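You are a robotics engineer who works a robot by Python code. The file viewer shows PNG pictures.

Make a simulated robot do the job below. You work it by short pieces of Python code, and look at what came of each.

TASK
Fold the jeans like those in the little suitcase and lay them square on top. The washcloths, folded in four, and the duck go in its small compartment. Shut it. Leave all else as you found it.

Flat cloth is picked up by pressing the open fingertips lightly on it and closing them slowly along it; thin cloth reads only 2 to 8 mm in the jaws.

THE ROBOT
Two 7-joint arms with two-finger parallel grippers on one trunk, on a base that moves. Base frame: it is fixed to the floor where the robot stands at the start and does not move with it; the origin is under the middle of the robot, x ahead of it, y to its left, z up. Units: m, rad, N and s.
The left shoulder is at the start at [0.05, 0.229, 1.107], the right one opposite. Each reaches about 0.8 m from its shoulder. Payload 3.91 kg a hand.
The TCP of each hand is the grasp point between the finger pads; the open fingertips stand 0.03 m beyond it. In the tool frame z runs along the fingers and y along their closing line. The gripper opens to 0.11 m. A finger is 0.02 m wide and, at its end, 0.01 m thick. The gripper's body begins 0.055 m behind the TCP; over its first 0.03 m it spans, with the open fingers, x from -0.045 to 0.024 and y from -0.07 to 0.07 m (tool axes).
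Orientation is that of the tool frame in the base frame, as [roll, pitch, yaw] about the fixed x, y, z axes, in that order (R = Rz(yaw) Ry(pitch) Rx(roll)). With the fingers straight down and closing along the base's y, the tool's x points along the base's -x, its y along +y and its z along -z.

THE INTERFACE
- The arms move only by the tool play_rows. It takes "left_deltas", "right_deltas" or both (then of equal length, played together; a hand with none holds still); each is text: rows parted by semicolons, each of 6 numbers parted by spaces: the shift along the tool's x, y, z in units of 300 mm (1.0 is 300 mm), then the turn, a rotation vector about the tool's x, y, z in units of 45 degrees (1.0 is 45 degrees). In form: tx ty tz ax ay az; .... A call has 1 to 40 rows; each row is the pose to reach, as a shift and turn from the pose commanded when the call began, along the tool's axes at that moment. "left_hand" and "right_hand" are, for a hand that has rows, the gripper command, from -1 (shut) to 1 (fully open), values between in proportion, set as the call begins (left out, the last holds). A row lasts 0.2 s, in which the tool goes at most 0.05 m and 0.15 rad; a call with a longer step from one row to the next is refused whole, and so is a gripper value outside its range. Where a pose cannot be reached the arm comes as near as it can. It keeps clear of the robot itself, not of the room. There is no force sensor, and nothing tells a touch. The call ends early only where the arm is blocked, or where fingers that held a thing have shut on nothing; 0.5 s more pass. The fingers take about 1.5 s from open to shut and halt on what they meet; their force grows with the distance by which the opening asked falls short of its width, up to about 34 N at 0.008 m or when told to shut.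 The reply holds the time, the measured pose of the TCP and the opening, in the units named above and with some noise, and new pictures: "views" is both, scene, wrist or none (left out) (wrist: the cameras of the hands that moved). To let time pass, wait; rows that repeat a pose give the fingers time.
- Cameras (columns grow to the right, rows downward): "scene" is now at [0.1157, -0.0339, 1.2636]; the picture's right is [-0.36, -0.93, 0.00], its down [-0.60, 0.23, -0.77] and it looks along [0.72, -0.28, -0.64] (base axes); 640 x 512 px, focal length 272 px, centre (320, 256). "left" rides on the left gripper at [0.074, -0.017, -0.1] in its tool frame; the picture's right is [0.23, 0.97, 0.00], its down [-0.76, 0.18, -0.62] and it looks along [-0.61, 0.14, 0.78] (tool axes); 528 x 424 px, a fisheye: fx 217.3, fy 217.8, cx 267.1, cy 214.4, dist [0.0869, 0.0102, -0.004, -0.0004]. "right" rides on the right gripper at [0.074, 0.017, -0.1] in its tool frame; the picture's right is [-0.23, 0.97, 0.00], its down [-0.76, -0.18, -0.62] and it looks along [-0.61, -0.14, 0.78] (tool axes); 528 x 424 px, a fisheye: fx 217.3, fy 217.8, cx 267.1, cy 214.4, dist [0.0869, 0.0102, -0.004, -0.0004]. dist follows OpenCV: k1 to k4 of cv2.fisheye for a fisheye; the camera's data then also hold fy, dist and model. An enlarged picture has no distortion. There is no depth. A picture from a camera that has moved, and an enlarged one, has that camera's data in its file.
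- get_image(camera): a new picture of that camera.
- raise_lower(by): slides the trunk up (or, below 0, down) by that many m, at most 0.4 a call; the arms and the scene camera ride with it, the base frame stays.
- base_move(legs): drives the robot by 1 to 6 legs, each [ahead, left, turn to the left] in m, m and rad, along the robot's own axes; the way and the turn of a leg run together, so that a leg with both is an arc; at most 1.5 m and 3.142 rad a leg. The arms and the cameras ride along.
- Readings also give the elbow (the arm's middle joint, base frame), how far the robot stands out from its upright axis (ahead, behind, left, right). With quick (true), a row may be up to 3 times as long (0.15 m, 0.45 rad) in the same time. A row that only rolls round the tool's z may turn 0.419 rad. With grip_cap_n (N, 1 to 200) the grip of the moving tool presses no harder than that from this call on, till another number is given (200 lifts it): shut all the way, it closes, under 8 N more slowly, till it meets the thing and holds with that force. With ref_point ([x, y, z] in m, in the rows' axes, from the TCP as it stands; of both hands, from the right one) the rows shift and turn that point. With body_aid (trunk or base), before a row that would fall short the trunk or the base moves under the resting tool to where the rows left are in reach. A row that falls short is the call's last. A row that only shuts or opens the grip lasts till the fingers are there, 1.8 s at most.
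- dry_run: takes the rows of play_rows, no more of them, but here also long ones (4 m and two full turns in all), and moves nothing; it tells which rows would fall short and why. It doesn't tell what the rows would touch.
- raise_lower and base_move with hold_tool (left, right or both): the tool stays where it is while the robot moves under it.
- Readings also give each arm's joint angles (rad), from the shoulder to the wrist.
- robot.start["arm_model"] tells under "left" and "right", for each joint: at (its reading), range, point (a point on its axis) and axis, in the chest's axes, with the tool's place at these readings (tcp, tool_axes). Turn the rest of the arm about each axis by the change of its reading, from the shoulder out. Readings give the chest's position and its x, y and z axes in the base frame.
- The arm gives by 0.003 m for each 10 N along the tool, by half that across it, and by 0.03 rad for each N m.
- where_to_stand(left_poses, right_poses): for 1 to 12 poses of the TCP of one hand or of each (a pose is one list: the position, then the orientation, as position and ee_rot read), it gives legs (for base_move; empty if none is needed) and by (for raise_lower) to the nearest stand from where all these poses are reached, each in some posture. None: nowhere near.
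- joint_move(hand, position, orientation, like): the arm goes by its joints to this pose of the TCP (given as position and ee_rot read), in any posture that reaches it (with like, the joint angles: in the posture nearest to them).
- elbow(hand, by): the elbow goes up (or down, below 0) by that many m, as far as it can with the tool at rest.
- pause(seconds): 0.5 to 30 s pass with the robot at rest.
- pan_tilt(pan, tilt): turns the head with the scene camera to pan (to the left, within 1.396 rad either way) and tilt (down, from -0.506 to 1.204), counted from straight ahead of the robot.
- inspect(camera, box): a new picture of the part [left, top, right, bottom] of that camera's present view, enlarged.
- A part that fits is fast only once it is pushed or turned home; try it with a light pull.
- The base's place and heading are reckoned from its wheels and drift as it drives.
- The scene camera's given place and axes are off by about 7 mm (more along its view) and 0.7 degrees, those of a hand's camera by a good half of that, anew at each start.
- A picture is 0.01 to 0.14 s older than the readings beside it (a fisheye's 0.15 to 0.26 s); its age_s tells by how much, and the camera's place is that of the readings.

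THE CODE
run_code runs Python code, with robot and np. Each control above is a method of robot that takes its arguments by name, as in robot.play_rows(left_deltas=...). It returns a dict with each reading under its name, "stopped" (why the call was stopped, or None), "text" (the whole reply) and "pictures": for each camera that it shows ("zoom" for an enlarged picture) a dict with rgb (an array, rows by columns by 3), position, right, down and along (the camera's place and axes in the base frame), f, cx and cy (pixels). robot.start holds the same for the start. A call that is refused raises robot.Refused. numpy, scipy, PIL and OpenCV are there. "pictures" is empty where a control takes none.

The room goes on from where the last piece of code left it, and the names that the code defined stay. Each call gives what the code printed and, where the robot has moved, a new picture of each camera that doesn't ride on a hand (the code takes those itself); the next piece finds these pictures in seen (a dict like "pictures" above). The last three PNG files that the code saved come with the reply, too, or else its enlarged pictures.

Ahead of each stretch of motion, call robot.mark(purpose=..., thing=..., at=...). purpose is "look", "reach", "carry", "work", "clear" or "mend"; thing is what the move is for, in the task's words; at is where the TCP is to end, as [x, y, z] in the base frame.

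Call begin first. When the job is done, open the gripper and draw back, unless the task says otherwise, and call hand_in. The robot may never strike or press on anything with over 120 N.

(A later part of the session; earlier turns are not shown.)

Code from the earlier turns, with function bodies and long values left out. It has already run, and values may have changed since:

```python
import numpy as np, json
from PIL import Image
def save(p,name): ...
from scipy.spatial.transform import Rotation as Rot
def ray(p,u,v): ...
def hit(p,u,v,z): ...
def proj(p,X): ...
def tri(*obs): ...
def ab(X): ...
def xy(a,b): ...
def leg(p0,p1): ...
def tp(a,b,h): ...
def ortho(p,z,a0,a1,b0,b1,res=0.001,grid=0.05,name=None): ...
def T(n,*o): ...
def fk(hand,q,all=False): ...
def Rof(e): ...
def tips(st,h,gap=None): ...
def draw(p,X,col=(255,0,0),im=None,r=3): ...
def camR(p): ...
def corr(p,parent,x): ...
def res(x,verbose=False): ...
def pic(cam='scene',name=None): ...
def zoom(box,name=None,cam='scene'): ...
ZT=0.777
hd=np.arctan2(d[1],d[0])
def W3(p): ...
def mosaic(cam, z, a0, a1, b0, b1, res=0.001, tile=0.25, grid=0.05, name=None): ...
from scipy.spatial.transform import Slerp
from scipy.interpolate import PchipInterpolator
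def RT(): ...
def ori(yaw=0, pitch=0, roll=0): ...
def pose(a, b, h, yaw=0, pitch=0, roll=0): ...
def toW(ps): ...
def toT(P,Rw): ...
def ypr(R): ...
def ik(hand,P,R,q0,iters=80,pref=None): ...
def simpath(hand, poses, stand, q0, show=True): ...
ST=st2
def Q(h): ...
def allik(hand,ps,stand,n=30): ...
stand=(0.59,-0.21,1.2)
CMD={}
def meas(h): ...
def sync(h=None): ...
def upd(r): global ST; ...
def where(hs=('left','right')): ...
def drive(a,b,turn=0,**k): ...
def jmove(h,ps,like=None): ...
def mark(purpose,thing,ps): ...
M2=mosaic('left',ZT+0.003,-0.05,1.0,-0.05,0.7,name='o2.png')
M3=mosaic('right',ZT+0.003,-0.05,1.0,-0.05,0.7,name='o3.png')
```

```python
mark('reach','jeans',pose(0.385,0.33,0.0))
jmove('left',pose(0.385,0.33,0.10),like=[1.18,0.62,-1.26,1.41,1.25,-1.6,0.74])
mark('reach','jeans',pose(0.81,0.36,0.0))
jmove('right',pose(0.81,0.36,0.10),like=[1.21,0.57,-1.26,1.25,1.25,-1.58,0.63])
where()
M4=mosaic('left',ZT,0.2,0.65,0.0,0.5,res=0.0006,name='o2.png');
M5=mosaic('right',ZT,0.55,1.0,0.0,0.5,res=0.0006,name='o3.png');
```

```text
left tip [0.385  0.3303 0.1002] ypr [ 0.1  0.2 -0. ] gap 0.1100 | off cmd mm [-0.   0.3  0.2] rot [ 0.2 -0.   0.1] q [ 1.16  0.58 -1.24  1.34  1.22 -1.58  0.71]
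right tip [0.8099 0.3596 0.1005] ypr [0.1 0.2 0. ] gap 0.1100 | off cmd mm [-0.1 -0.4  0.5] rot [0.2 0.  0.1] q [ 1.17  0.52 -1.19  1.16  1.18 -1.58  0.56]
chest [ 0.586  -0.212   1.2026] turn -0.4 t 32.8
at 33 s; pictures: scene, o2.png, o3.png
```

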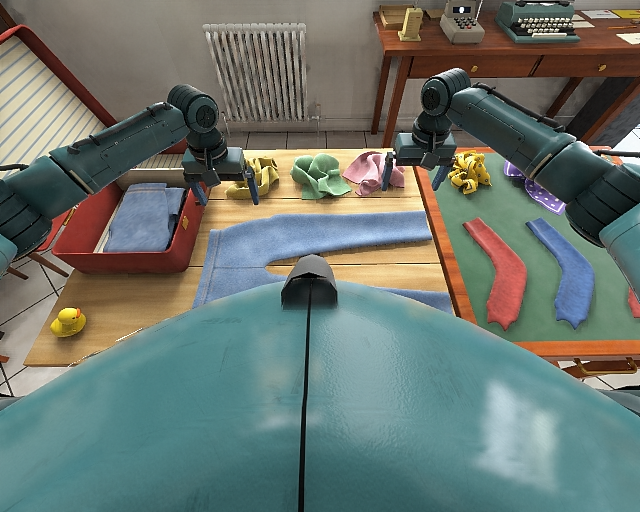

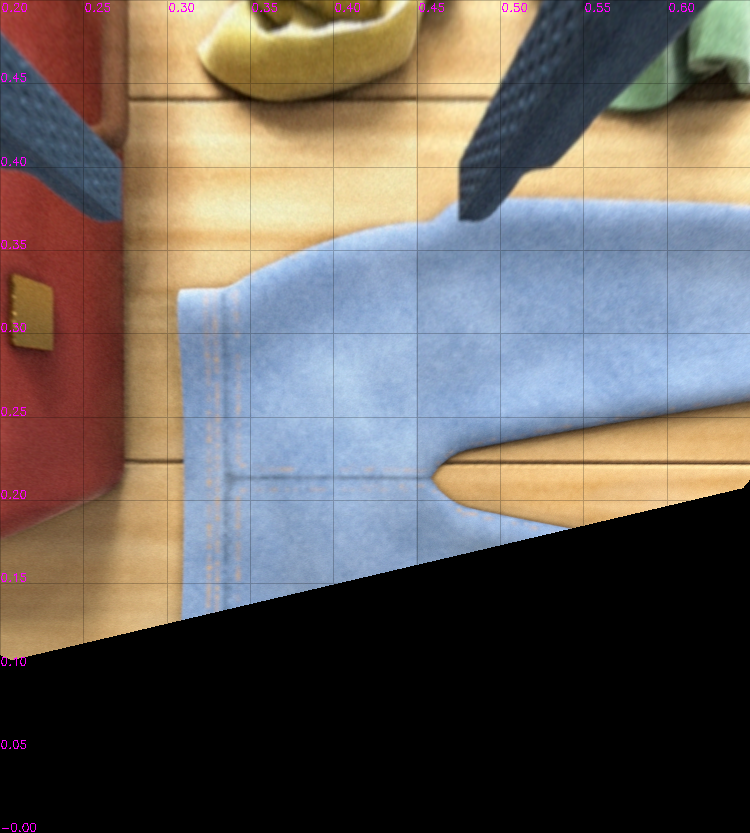

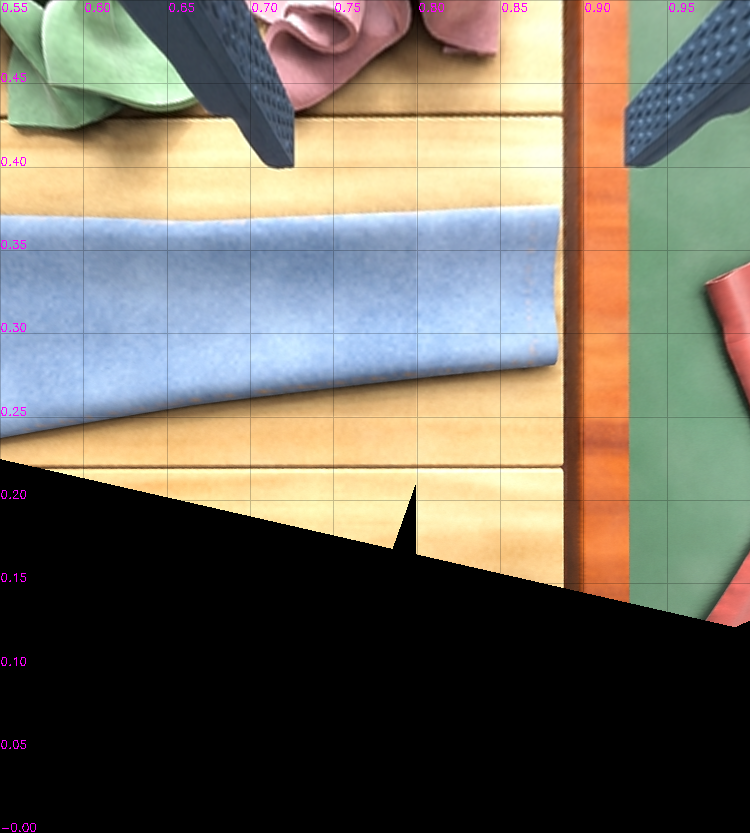

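```python
def gcmd(g): return float(np.clip(g/0.055-1,-1,1))
def build(paths,v=0.16,w=0.55,ease=True,minrows=1):
    hs=list(paths);n=len(paths[hs[0]]);P={};Rv={};Rs={}
    for h in hs:
        assert len(paths[h])==n
        ps=[toT(*CMD[h])]+list(paths[h]);P[h]=np.array([p for p,R in ps]);Rs[h]=Rot.from_matrix([R for p,R in ps])
    vs=np.broadcast_to(v,(n,))
    dt=np.array([max(max(np.linalg.norm(P[h][i+1]-P[h][i])/vs[i],(Rs[h][i+1]*Rs[h][i].inv()).magnitude()/w,0.02) for h in hs) for i in range(n)])
    t=np.r_[0,np.cumsum(dt)];N=max(minrows,int(np.ceil(t[-1]/0.2)))
    while True:
        s=np.arange(1,N+1)/N
        if ease and N>=3:
            sp=np.ones(N);sp[0]=0.55;sp[-1]=0.5;s=np.cumsum(sp)/sp.sum()
        tt=np.minimum(s*t[-1],t[-1]);out={};ok=True
        for h in hs:
            pp=PchipInterpolator(t,P[h])(tt) if n>1 else P[h][0]+(tt/t[-1])[:,None]*(P[h][1]-P[h][0])
            rr=Slerp(t,Rs[h])(tt).as_matrix();ws=[toW((p,R)) for p,R in zip(pp,rr)];prev=CMD[h]
            for x in ws:
                if np.linalg.norm(x[0]-prev[0])>0.048 or Rot.from_matrix(x[1]@prev[1].T).magnitude()>0.146: ok=False
                prev=x
            out[h]=ws
        if ok: return out
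        N+=1
def rows(h,ws):
    P0,R0_=CMD[h]
    return '; '.join(' '.join('%.5f'%x for x in np.r_[R0_.T@(P-P0)/0.3,Rot.from_matrix(R0_.T@R).as_rotvec()/(np.pi/4)]) for P,R in ws)
def go(L=None,R=None,gl=None,gr=None,v=0.16,w=0.55,hold=0,minrows=1,dry=False,ease=True,**kw):
    paths={h:(p if isinstance(p,list) else [p]) for h,p in(('left',L),('right',R)) if p is not None}
    out=build(paths,v,w,ease,minrows)
    for h in out: out[h]+= [out[h][-1]]*hold
    N=len(next(iter(out.values())))
    if dry:
        k=max(1,int(np.ceil(N/40)));return robot.dry_run(**{h+'_deltas':rows(h,out[h][::-1][::k][::-1]) for h in out})['text']
    for i in range(0,N,40):
        args={h+'_deltas':rows(h,out[h][i:i+40]) for h in out}
        if i==0:
            if gl is not None: args['left_hand']=gcmd(gl)
            if gr is not None: args['right_hand']=gcmd(gr)
        r=upd(robot.play_rows(**args,**kw))
        if r['stopped']:
            print(r['text']);
            for h in out: sync(h)
            return r
        for h in out: CMD[h]=out[h][i:i+40][-1]
    return r
def cur(h): return toT(*CMD[h])
def sh(ps,da=0,db=0,dh=0): return (ps[0]+np.array([da,db,dh]),ps[1])
PL=pose(0.388,0.333,0.0);PR=pose(0.81,0.356,0.0)
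print(go(sh(PL,dh=0.004),sh(PR,dh=0.004),dry=True))
r=go(sh(PL,dh=0.004),sh(PR,dh=0.004),gl=0.045,gr=0.045,v=0.10);print(r['text']);where()
pic('left','l.png');pic('right','r.png');
```

```text
every row is in reach
time_s: 34.3
left_position: [0.7081, -0.4466, 0.8108]
left_ee_rot: [-3.141, 0.002, -2.183]
left_finger_gap: 0.0446
left_joint angles: [1.026, 0.49, -1.274, 1.147, 1.124, -1.396, 0.63]
left_elbow: [0.435, -0.5588, 1.0609]
right_position: [1.0661, -0.6717, 0.8114]
right_ee_rot: [3.142, 0.0, -2.184]
right_finger_gap: 0.0446
right_joint angles: [1.038, 0.442, -1.213, 0.981, 1.112, -1.396, 0.485]
right_elbow: [1.0108, -0.961, 1.0619]
left joints allow a turn about the tool's z of: [3.665, -2.443]
right joints allow a turn about the tool's z of: [2.618, -3.491]
trunk travel left (down, up): [-0.422, 0.081]
robot x, y, heading: [0.5525, -1.008, 0.949]
stands out: [0.62, 0.3, 0.43, 0.42]
chest position: [0.5553, -1.0063, 1.2026]
chest axes: [[0.5809, 0.8139, 0.0001], [-0.8139, 0.5809, 0.0], [-0.0001, 0.0, 1.0]]
head pan, tilt: [-0.002, 0.998]
left tip [0.3883 0.3334 0.0038] ypr [ 0.1  0.1 -0. ] gap 0.0446 | off cmd mm [ 0.3  0.4 -0.2] rot [ 0.1 -0.   0.1] q [ 1.03  0.49 -1.27  1.15  1.12 -1.4   0.63]
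right tip [0.8105 0.3558 0.0044] ypr [ 0.1  0.  -0. ] gap 0.0446 | off cmd mm [ 0.5 -0.2  0.4] rot [ 0.  -0.   0.1] q [ 1.04  0.44 -1.21  0.98  1.11 -1.4   0.48]
chest [ 0.5859 -0.2121  1.2026] turn -0.4 t 34.3
at 34 s; pictures: scene, l.png, r.png
```

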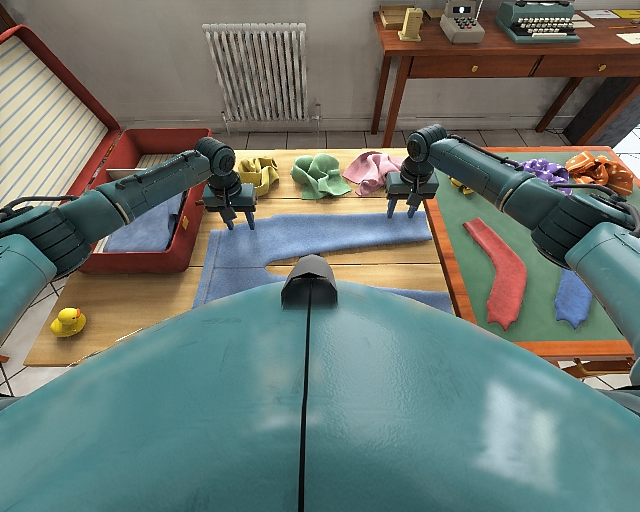

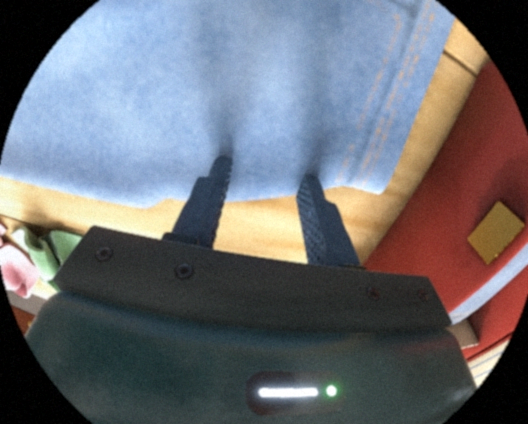

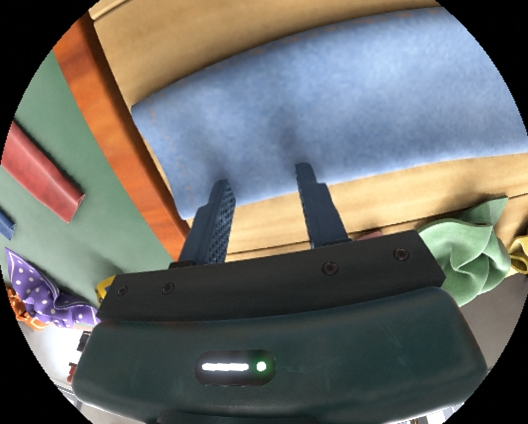

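```python
M6=mosaic('left',ZT,0.25,0.55,0.18,0.48,res=0.0005,tile=0.15,name='o2.png');
M7=mosaic('right',ZT,0.65,0.95,0.18,0.48,res=0.0005,tile=0.15,name='o3.png');
def seam(raw,a0,b1,res,a,bs,w=0.004):
    x=int((a-a0)/res);n=max(1,int(w/res));col=raw[:,x-n:x+n].astype(float).mean((1,2));out=[]
    for b in bs:
        y=int((b1-b)/res);k=int(0.012/res);s=col[y-k:y+k];d=np.clip(np.median(s)-s,0,None)**3
        out.append(b1-(y-k+(d*np.arange(len(s))).sum()/d.sum())*res)
    return np.array(out)
print('R far',seam(M3[1],-0.05,0.7,0.001,0.865,[0.217,0.435]),'mid',seam(M5[1],0.55,0.5,0.0006,0.865,[0.22,0.432]),'near',seam(M7[1],0.65,0.48,0.0005,0.865,[0.225,0.428]))
print('L far',seam(M2[1],-0.05,0.7,0.001,0.297,[0.22,0.44]),'mid',seam(M4[1],0.2,0.5,0.0006,0.295,[0.222,0.44]),'near',seam(M6[1],0.25,0.48,0.0005,0.297,[0.225,0.436]))
print(ab(pic('left')['position']),ab(pic('right')['position']))
```

```text
R far [0.2164 0.4362] mid [0.2202 0.4316] near [0.2229 0.437 ]
L far [0.2213 0.4418] mid [0.2234 0.4408] near [0.2245 0.4311]
[0.4033 0.2661 0.9039] [0.791  0.2818 0.9104]
at 34 s; pictures: o2.png, o3.png
```

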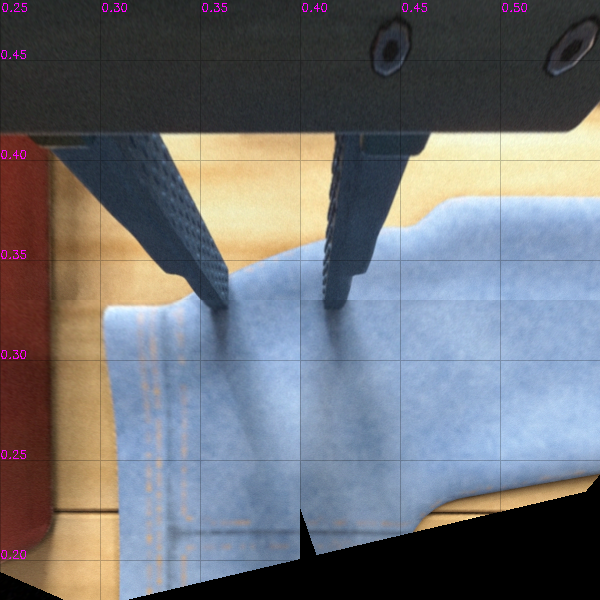

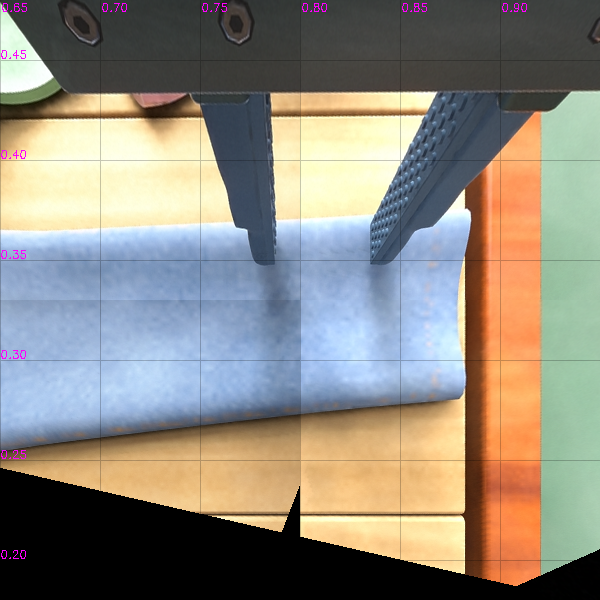

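```python
r=go(sh(PL,dh=-0.007),sh(PR,dh=-0.011),v=0.03);where()
zl=zoom([190,120,350,240],'l.png','left');zr=zoom([190,130,350,250],'r.png','right');
```

```text
left tip [ 0.3881  0.3336 -0.0022] ypr [ 0.1  0.3 -0. ] gap 0.0446 | off cmd mm [0.1 0.6 4.8] rot [ 0.3 -0.   0.1] q [ 1.02  0.48 -1.27  1.12  1.12 -1.38  0.62]
right tip [ 0.8096  0.3559 -0.0081] ypr [ 0.1  0.1 -0. ] gap 0.0446 | off cmd mm [-0.4 -0.1  2.9] rot [ 0.1 -0.   0.1] q [ 1.02  0.42 -1.22  0.93  1.1  -1.37  0.47]
chest [ 0.5861 -0.2135  1.2026] turn -0.4 t 35.2
at 35 s; pictures: scene, l.png, r.png
```

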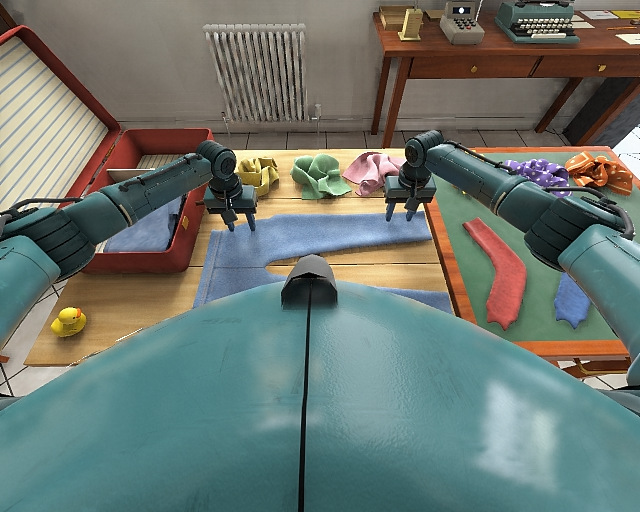

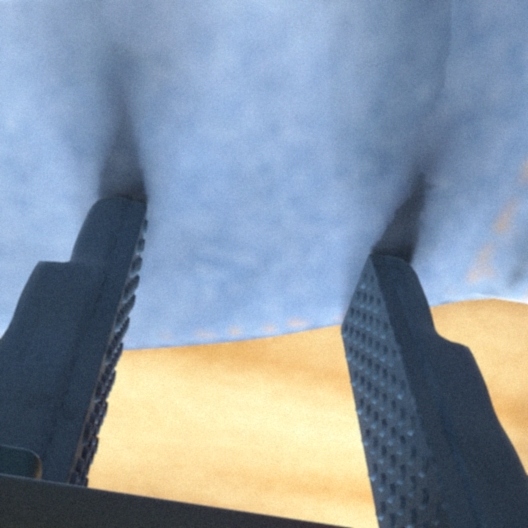

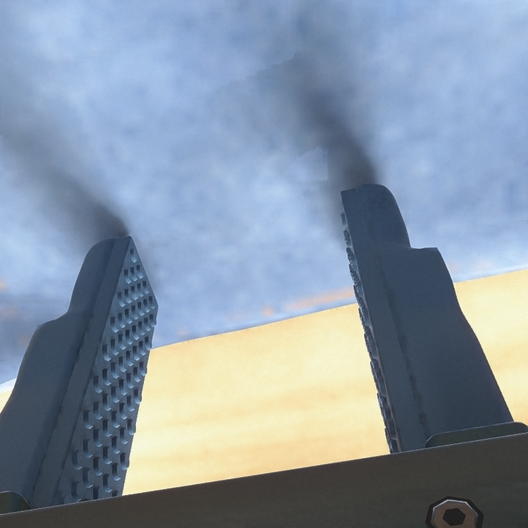

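```python
mark('work','jeans',pose(0.40,0.09,0.01))
r=go(sh(PL,da=0.008,dh=-0.004),sh(PR,da=-0.025,dh=-0.010),gl=0,gr=0,v=0.04,hold=3);where()
pic('left','l.png');pic('right','r.png');zoom([190,170,450,300],'s.png');
```

```text
left tip [ 0.3964  0.3331 -0.002 ] ypr [-0.2  0.  -0.2] gap 0.0080 | off cmd mm [0.4 0.1 2. ] rot [-0.  -0.2 -0.2] q [ 1.02  0.46 -1.27  1.12  1.12 -1.39  0.63]
right tip [ 0.7857  0.3565 -0.0082] ypr [ 0.1  0.1 -0.3] gap 0.0080 | off cmd mm [0.7 0.5 1.8] rot [ 0.1 -0.3  0.1] q [ 1.03  0.37 -1.22  0.93  1.08 -1.38  0.51]
chest [ 0.586  -0.2127  1.2024] turn -0.4 t 36.7
at 37 s; pictures: scene, l.png, r.png, s.png
```

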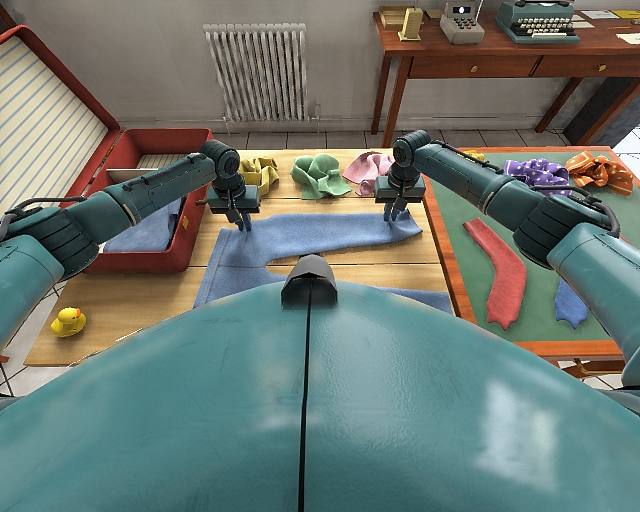

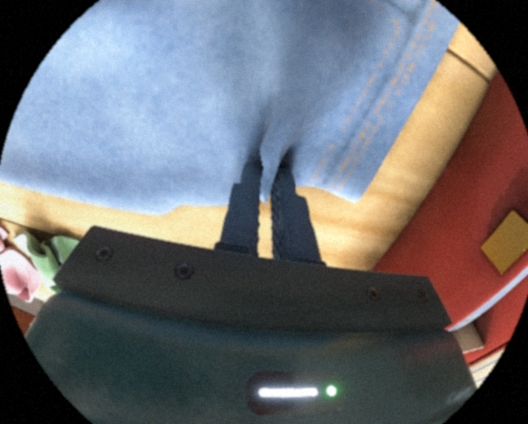

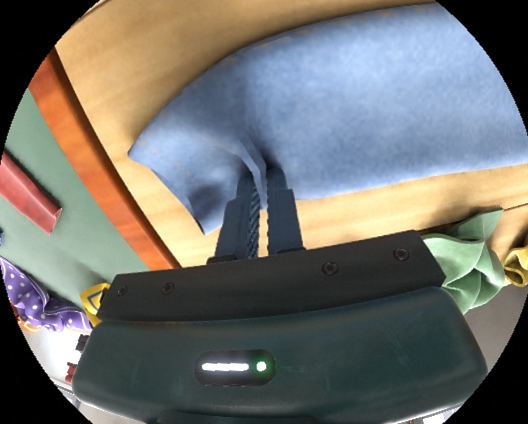

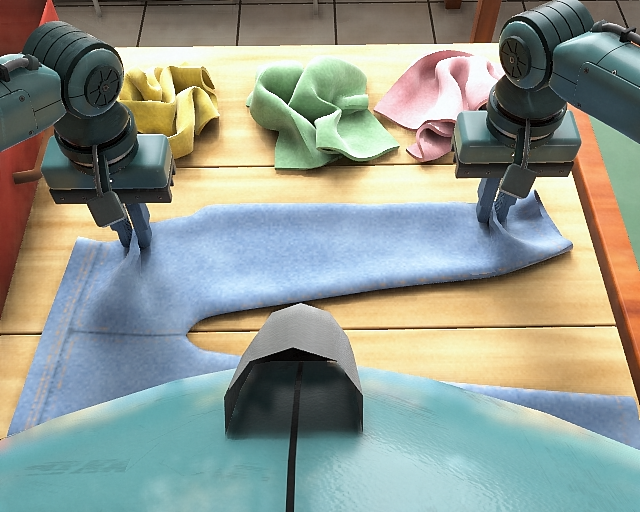

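```python
HL,HR=-0.005,-0.011
def pL(a,b,h,*k,**kw): return pose(a,b,h+HL,*k,**kw)
def pR(a,b,h,*k,**kw): return pose(a,b,h+HR,*k,**kw)
aL,aR=0.396,0.785
Lp=[pL(aL,0.322,0.045,0,2),pL(aL,0.275,0.095,0,8),pL(aL,0.213,0.112,0,16),pL(aL,0.145,0.085,0,27)]
Rp=[pR(aR,0.343,0.05,0,2),pR(aR,0.285,0.105,0,8),pR(aR,0.211,0.12,0,16),pR(aR,0.13,0.088,0,27)]
print(go(Lp,Rp,dry=True))
r=go(Lp,Rp,v=0.12);where()
pic('left','l.png');pic('right','r.png');
```

```text
every row is in reach
left tip [0.3961 0.1452 0.0801] ypr [-0.2 26.8  0.1] gap 0.0076 | off cmd mm [0.1 0.2 0.1] rot [-0.2  0.1 -0.2] q [ 0.76  1.01 -1.37  2.4   0.47 -1.46  1.39]
right tip [0.7845 0.1298 0.0769] ypr [ 0.2 26.9  0.1] gap 0.0080 | off cmd mm [-0.5 -0.2 -0.1] rot [-0.1  0.1  0.2] q [ 0.69  1.04 -1.34  2.44  0.42 -1.44  1.38]
chest [ 0.5859 -0.2118  1.2017] turn -0.4 t 39.8
at 40 s; pictures: scene, l.png, r.png
```

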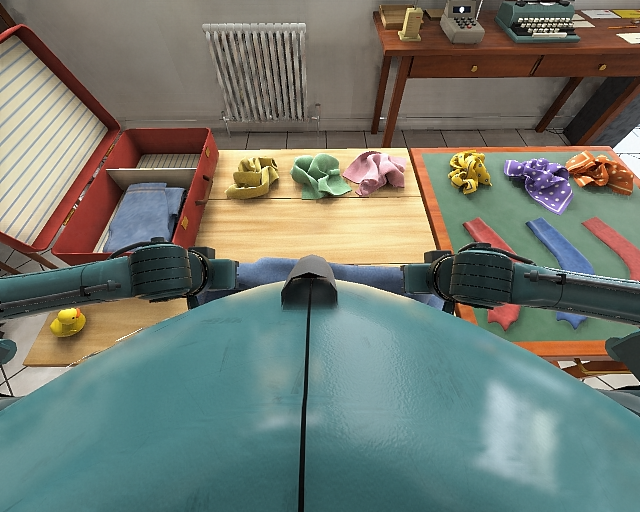

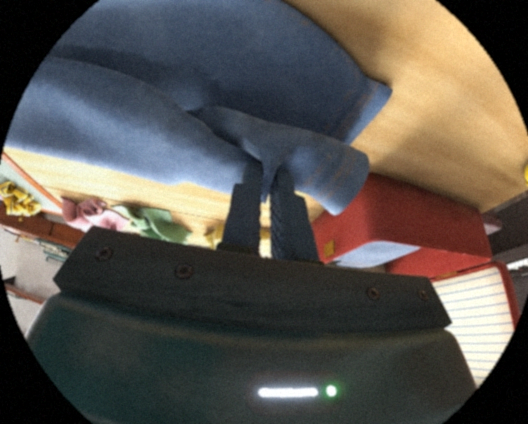

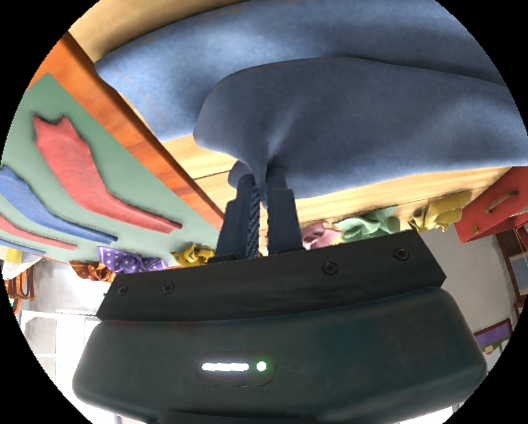

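```python
zoom([80,20,420,240],'r.png','right');zoom([100,20,420,240],'l.png','left');zoom([230,230,430,310],'s.png');
```

```text
at 40 s; pictures: r.png, l.png, s.png
```

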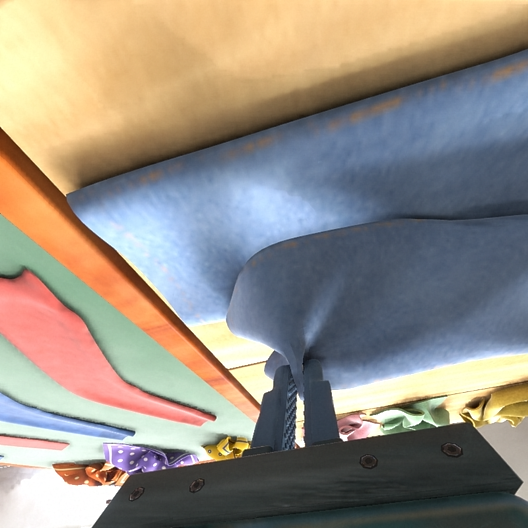

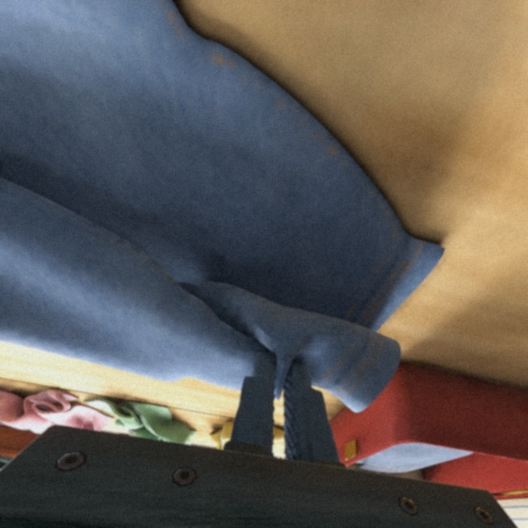

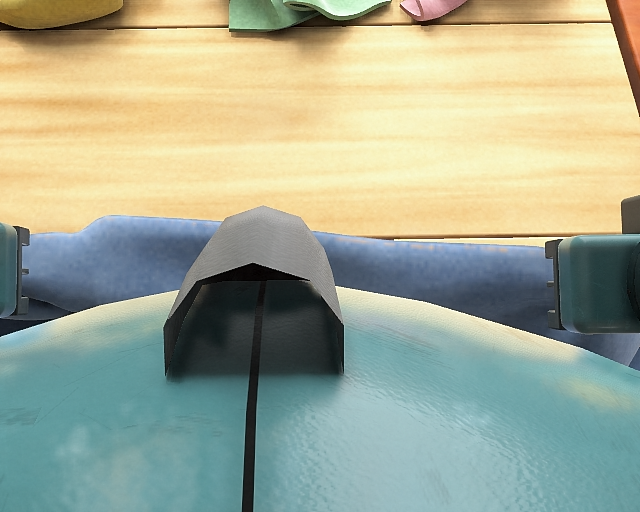

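```python
L2p=[pL(aL,0.165,0.097,0,50),pL(aL,0.16,0.097,0,72),pL(aL,0.125,0.068,0,74),pL(aL,0.10,0.03,0,72)]
R2p=[pR(aR,0.155,0.105,0,50),pR(aR,0.15,0.10,0,72),pR(aR,0.11,0.07,0,74),pR(aR,0.066,0.03,0,72)]
for stand in [(0.586,-0.212,1.2),(0.586,-0.33,1.2)]:
    simpath('left',L2p,stand,Q('left'));simpath('right',R2p,stand,Q('right'))
print(go(L2p,R2p,dry=True))
```

```text
l [0.396 0.165 0.092] [-0. 50.  0.] err 0.0000 [ 0.61  1.02 -1.48  2.43 -0.19 -1.4   1.55] elb [ 0.1  -0.06  0.28]
l [0.396 0.16  0.092] [-0. 72.  0.] err 0.0000 [ 0.42  0.98 -1.58  2.29 -0.87 -1.41  1.77] elb [ 0.11 -0.09  0.25]
l [0.396 0.125 0.063] [-0. 74.  0.] err 0.0000 [ 0.3   0.95 -1.63  2.21 -1.05 -1.44  1.86] elb [ 0.12 -0.1   0.23]
l [0.396 0.1   0.025] [-0. 72.  0.] err 0.0000 [ 0.23  0.91 -1.65  2.11 -1.11 -1.44  1.93] elb [ 0.12 -0.12  0.22]
r [0.785 0.155 0.094] [-0. 50.  0.] err 0.0001 [ 0.54  1.06 -1.43  2.46 -0.22 -1.38  1.54] elb [ 1.08 -0.07  0.28]
r [0.785 0.15  0.089] [-0. 72.  0.] err 0.0000 [ 0.34  1.01 -1.54  2.3  -0.91 -1.38  1.79] elb [ 1.07 -0.1   0.25]
r [0.785 0.11  0.059] [-0. 74.  0.] err 0.0000 [ 0.22  0.98 -1.6   2.21 -1.11 -1.43  1.88] elb [ 1.06 -0.12  0.24]
r [0.785 0.066 0.019] [-0. 72.  0.] err 0.0000 [ 0.11  0.94 -1.64  2.1  -1.21 -1.46  1.96] elb [ 1.05 -0.14  0.22]
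l [0.396 0.165 0.092] [-0. 50.  0.] err 0.0000 [ 0.78  0.9  -1.35  2.1   0.09 -1.21  1.4 ] elb [ 0.13 -0.13  0.28]
l [0.396 0.16  0.092] [-0. 72.  0.] err 0.0000 [ 0.57  0.88 -1.39  2.05 -0.6  -1.16  1.7 ] elb [ 0.13 -0.16  0.25]
l [0.396 0.125 0.063] [-0. 74.  0.] err 0.0000 [ 0.45  0.87 -1.43  2.02 -0.79 -1.2   1.8 ] elb [ 0.13 -0.18  0.23]
l [0.396 0.1   0.025] [-0. 72.  0.] err 0.0000 [ 0.38  0.85 -1.45  1.96 -0.86 -1.2   1.86] elb [ 0.14 -0.2   0.22]
r [0.785 0.155 0.094] [-0. 50.  0.] err 0.0000 [ 0.72  0.93 -1.3   2.14  0.07 -1.2   1.38] elb [ 1.05 -0.14  0.28]
r [0.785 0.15  0.089] [-0. 72.  0.] err 0.0000 [ 0.5   0.91 -1.34  2.07 -0.64 -1.14  1.7 ] elb [ 1.05 -0.18  0.24]
r [0.785 0.11  0.059] [-0. 74.  0.] err 0.0000 [ 0.37  0.9  -1.38  2.04 -0.84 -1.18  1.81] elb [ 1.05 -0.2   0.23]
r [0.785 0.066 0.019] [-0. 72.  0.] err 0.0000 [ 0.27  0.89 -1.43  2.   -0.96 -1.21  1.89] elb [ 1.04 -0.22  0.22]
left hand would fall short: row 9, 10, 11 (row 9: the arm would meet the robot's body; short by 0.011 m and 0.0 rad; no clear posture reaches the last pose from here; it does with the base -0.071 m ahead and 0.071 to the left; it does with the tool turned by [-0.052, -0.07, -0.244] rad about the base axes; with body_aid the robot looks for a place from which the rows are in reach)
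right hand would fall short: row 9, 10, 11 (row 9: the arm would meet the robot's body; short by 0.005 m and 0.0 rad; no clear posture reaches the last pose from here; it does with the base 0.071 m ahead and 0.071 to the left; it does with the tool turned by [-0.122, 0.157, 0.175] rad about the base axes; with body_aid the robot looks for a place from which the rows are in reach)
at 40 s; pictures: scene
```

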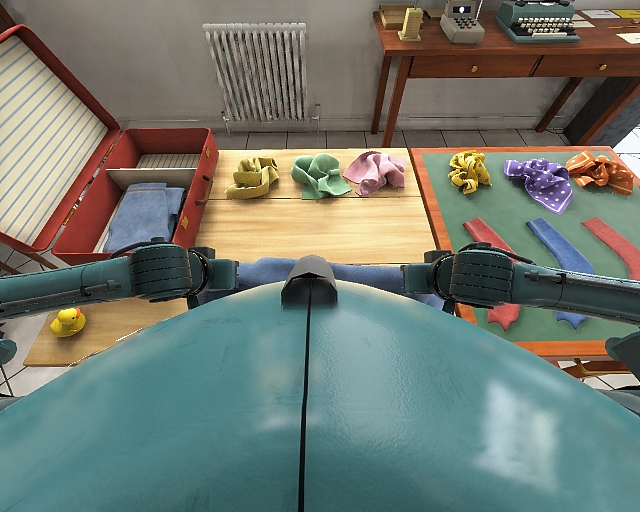

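```python
r=upd(robot.base_move(legs=[[-0.13,0,0]],hold_tool='both'));where();sync()
print(go(L2p,R2p,dry=True))
r=go(L2p[:2],R2p[:2],v=0.12);where()
pic('left','l.png');pic('right','r.png');zoom([200,170,440,310],'s.png');
```

```text
left tip [0.3943 0.1441 0.08  ] ypr [-0.1 27.2  0.1] gap 0.0076 | off cmd mm [-1.7 -0.9  0. ] rot [ 0.2  0.1 -0.1] q [ 0.93  0.84 -1.31  1.97  0.67 -1.32  1.16]
right tip [0.7832 0.13   0.0771] ypr [ 0.3 26.9  0. ] gap 0.0080 | off cmd mm [-1.8 -0.   0.1] rot [-0.1  0.   0.3] q [ 0.86  0.87 -1.25  2.02  0.65 -1.33  1.13]
chest [ 0.5846 -0.3429  1.2029] turn -0.4 t 44.0
every row is in reach
left tip [0.3963 0.1601 0.0917] ypr [ 0.6 71.8 -0.5] gap 0.0076 | off cmd mm [ 0.3  0.1 -0.3] rot [-0.2 -0.2  0.1] q [ 0.59  0.86 -1.39  2.   -0.58 -1.14  1.71]
right tip [0.785  0.1501 0.0883] ypr [-0.2 72.3  0.1] gap 0.0080 | off cmd mm [ 0.   0.1 -0.7] rot [ 0.3  0.  -0.1] q [ 0.5   0.88 -1.31  2.02 -0.63 -1.1   1.7 ]
chest [ 0.5845 -0.343   1.2034] turn -0.4 t 46.1
at 46 s; pictures: scene, l.png, r.png, s.png
```

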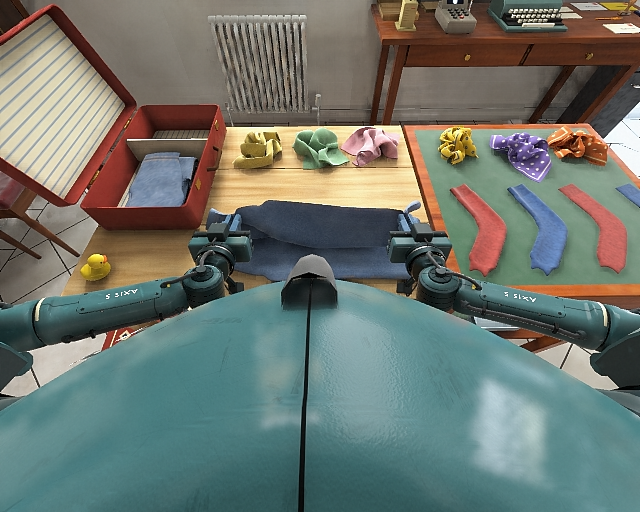

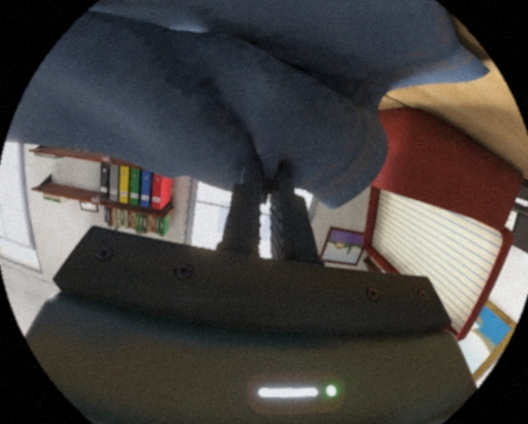

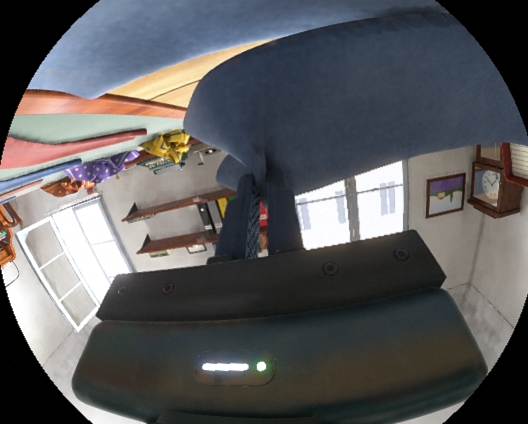

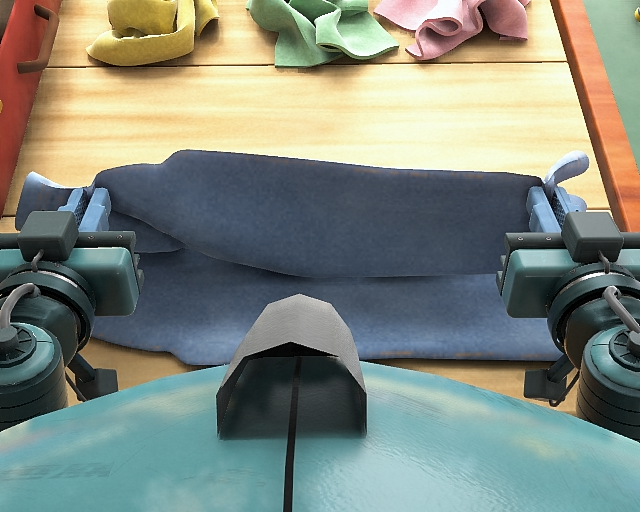

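```python
M=mosaic('scene',ZT,0.25,0.95,-0.02,0.35,res=0.0007,name='o1.png');
zs=zoom([200,170,440,310]);
for u,v in [(330,276),(260,268),(185,247),(450,275),(500,273)]: print(ab(hit(zs,u,v,ZT+0.003)))
zoom([130,0,480,215],'r.png','right');zoom([60,0,410,215],'l.png','left');
```

```text
[0.6024 0.138  0.78  ]
[0.536 0.148 0.78 ]
[0.4626 0.1736 0.78  ]
[0.7159 0.1379 0.78  ]
[0.7636 0.1396 0.78  ]
at 47 s; pictures: o1.png, r.png, l.png
```

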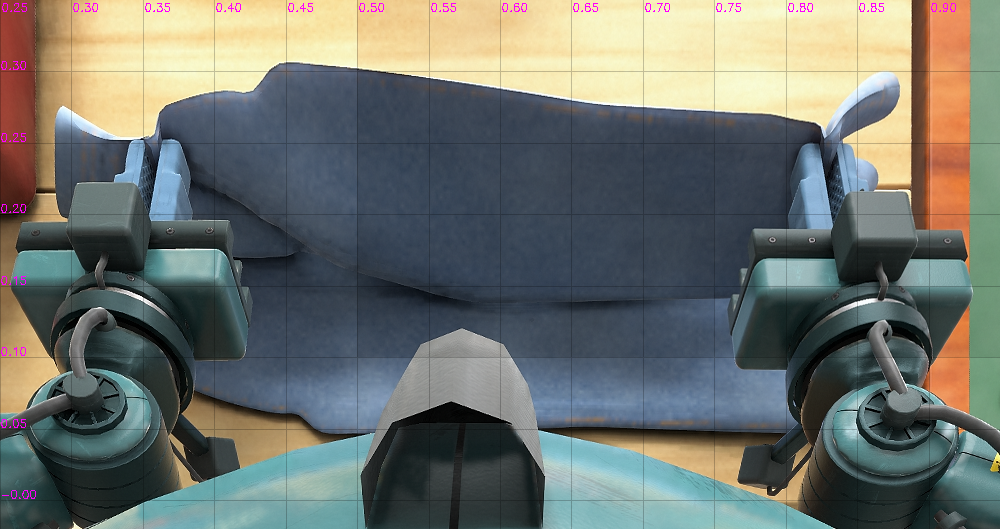

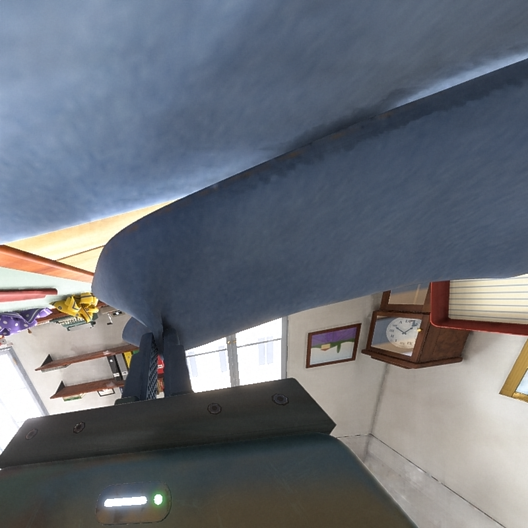

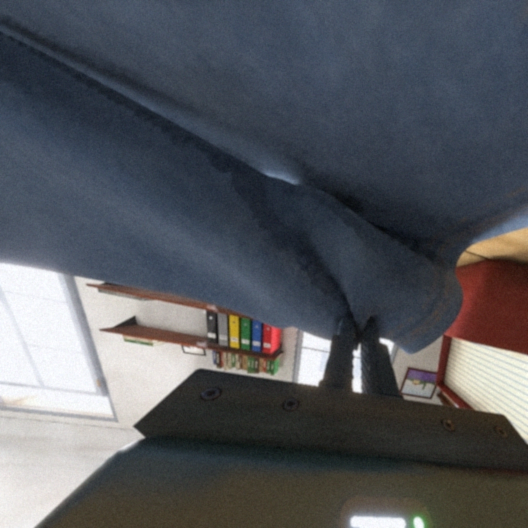

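```python
r=go([pL(aL,0.185,0.122,0,72),pL(aL,0.215,0.128,0,75)],[pR(aR,0.175,0.13,0,72),pR(aR,0.20,0.135,0,75)],v=0.08);where()
M=mosaic('scene',ZT,0.25,0.95,-0.02,0.4,res=0.0007,name='o1.png');
pic('left','l.png');pic('right','r.png');
```

```text
left tip [0.3966 0.2152 0.1221] ypr [ 0.5 74.6 -0.4] gap 0.0076 | off cmd mm [ 0.6  0.2 -0.9] rot [-0.4 -0.1  0.1] q [ 0.7   0.81 -1.34  1.91 -0.5  -1.07  1.66]
right tip [0.785  0.2006 0.1235] ypr [ 0.2 75.  -0.3] gap 0.0080 | off cmd mm [ 0.   0.6 -0.5] rot [ 0.  -0.1 -0.1] q [ 0.61  0.85 -1.27  1.95 -0.54 -1.05  1.64]
chest [ 0.5847 -0.343   1.2033] turn -0.4 t 47.9
at 48 s; pictures: scene, o1.png, l.png, r.png
```

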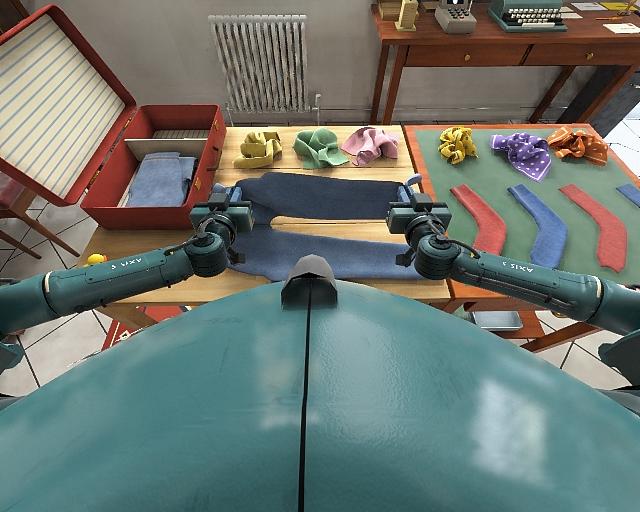

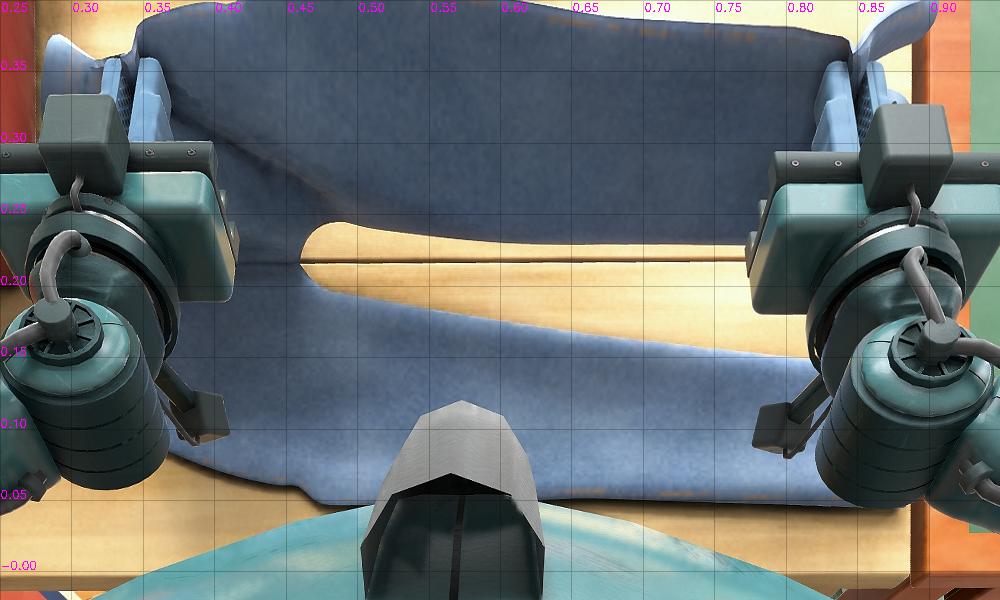

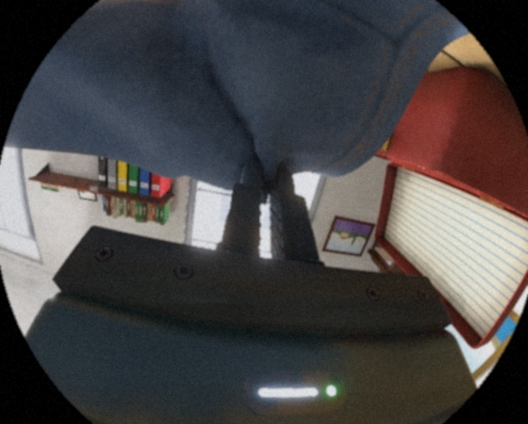

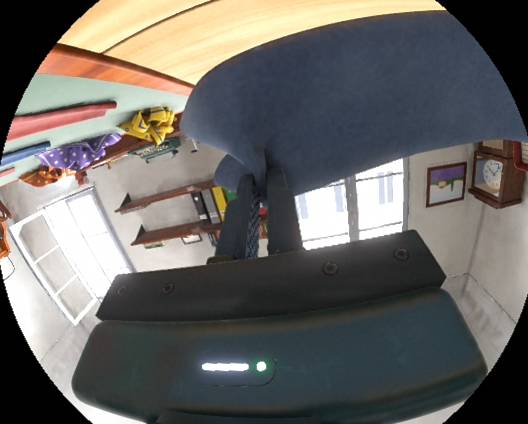

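```python
L3=[pL(aL,0.203,0.108,0,74),pL(aL,0.162,0.09,0,73),pL(aL,0.125,0.062,0,72),pL(aL,0.10,0.03,0,72)]
R3=[pR(aR,0.183,0.095,0,75),pR(aR,0.145,0.08,0,76),pR(aR,0.10,0.055,0,79),pR(aR,0.07,0.03,0,80)]
print(go(L3,R3,dry=True))
r=go(L3,R3,v=0.08);where()
M=mosaic('scene',ZT+0.01,0.25,0.95,-0.02,0.3,res=0.0007,name='o1.png');
pic('left','l.png');pic('right','r.png');
```

```text
every row is in reach
left tip [0.3965 0.0995 0.0249] ypr [ 0.  72.1 -0. ] gap 0.0076 | off cmd mm [ 0.5 -0.5 -0.1] rot [ 0.1 -0.  -0. ] q [ 0.41  0.83 -1.46  1.92 -0.85 -1.18  1.87]
right tip [0.785  0.0699 0.0191] ypr [ 0.8 79.9 -0.8] gap 0.0080 | off cmd mm [ 0.  -0.1  0.1] rot [-0.1 -0.1  0. ] q [ 0.25  0.83 -1.4   1.86 -1.14 -1.2   2.  ]
chest [ 0.5846 -0.3431  1.2033] turn -0.4 t 51.2
at 52 s; pictures: scene, o1.png, l.png, r.png
```

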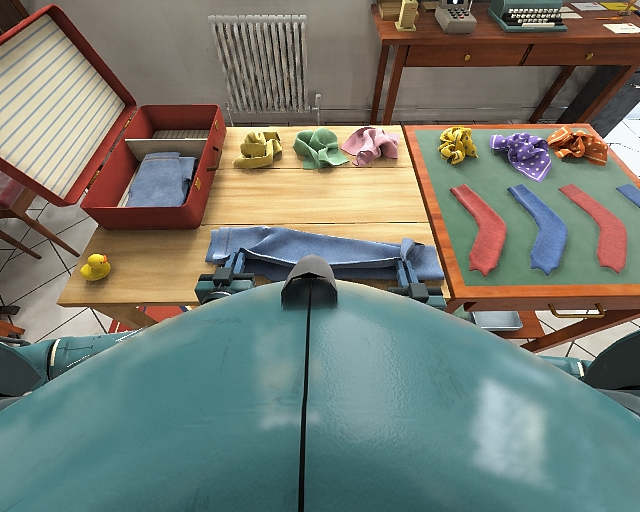

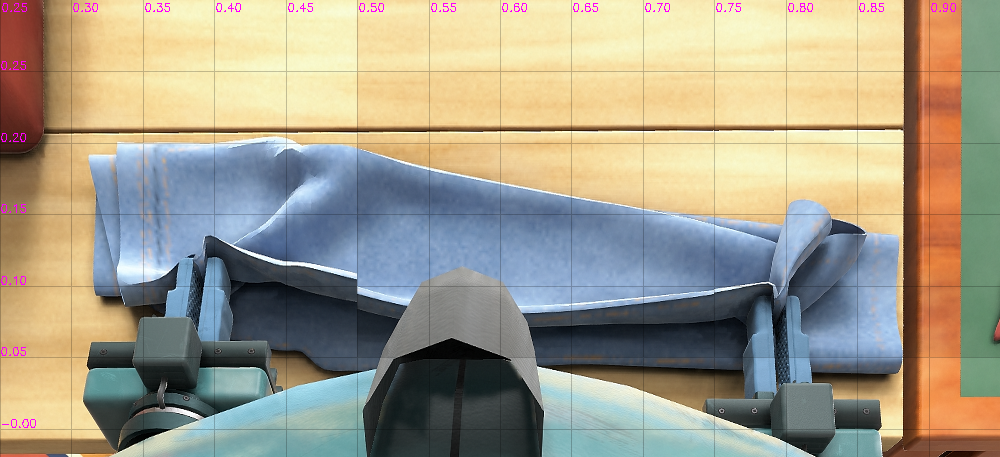

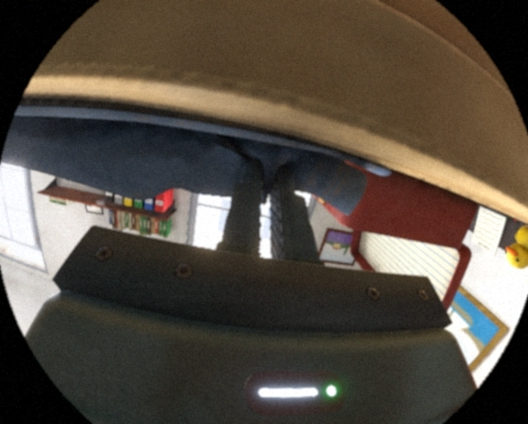

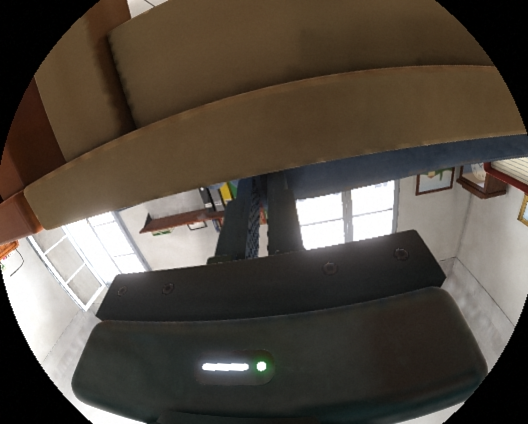

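```python
mark('clear','jeans',pL(0.38,0.05,0.12,0,45))
r=go([pL(0.388,0.094,0.027,0,72)],[pR(0.805,0.064,0.027,0,80)],gl=0.05,gr=0.05,v=0.035)
r=go([pL(0.386,0.055,0.032,0,70),pL(0.38,0.04,0.08,0,55),pL(0.37,0.07,0.17,0,25)],[pR(0.808,0.025,0.032,0,78),pR(0.81,0.015,0.08,0,58),pR(0.82,0.06,0.17,0,25)],v=0.14);where()
M=mosaic('scene',ZT+0.005,0.25,0.95,-0.02,0.3,res=0.0007,name='o1.png');
pic('left','l.png');pic('right','r.png');
```

```text
left tip [0.3704 0.0696 0.1651] ypr [-0.1 24.8 -0.1] gap 0.0502 | off cmd mm [ 0.4 -0.4  0.1] rot [-0.2 -0.1 -0.2] q [ 0.94  1.04 -1.12  2.34  0.88 -1.54  1.18]
right tip [0.8195 0.0599 0.1589] ypr [ 0.  25.1 -0.1] gap 0.0502 | off cmd mm [-0.5 -0.1 -0.1] rot [ 0.1 -0.1 -0. ] q [ 0.85  1.11 -1.05  2.36  0.86 -1.5   1.14]
chest [ 0.5846 -0.343   1.2022] turn -0.4 t 55.5
at 56 s; pictures: scene, o1.png, l.png, r.png
```

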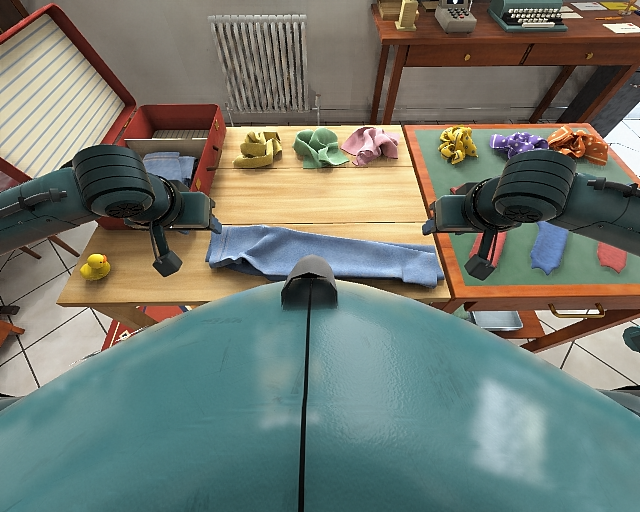

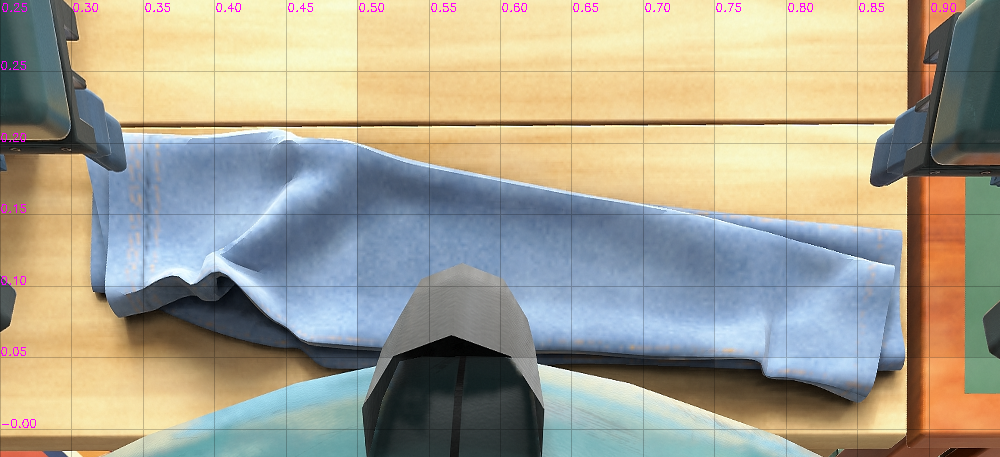

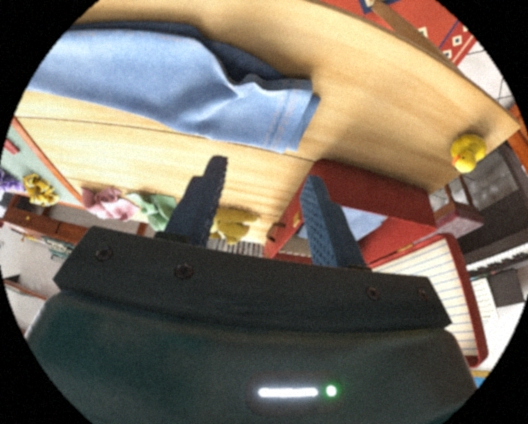

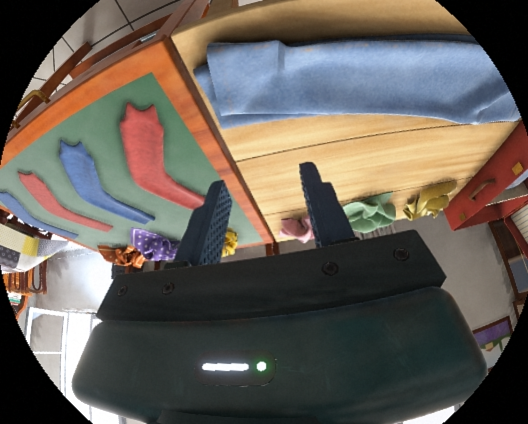

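```python
M=mosaic('left',ZT+0.005,0.27,0.62,-0.02,0.26,res=0.0005,tile=0.18,name='o1.png');
M=mosaic('right',ZT,0.6,0.95,-0.02,0.26,res=0.0005,tile=0.18,name='o2.png');
z1=zoom([170,20,340,170],None,'left');z2=zoom([180,20,320,140],None,'right')
Image.fromarray(np.hstack([z1['rgb'],z2['rgb']])).save('z.png')
```

```text
at 56 s; pictures: o1.png, o2.png, z.png
```

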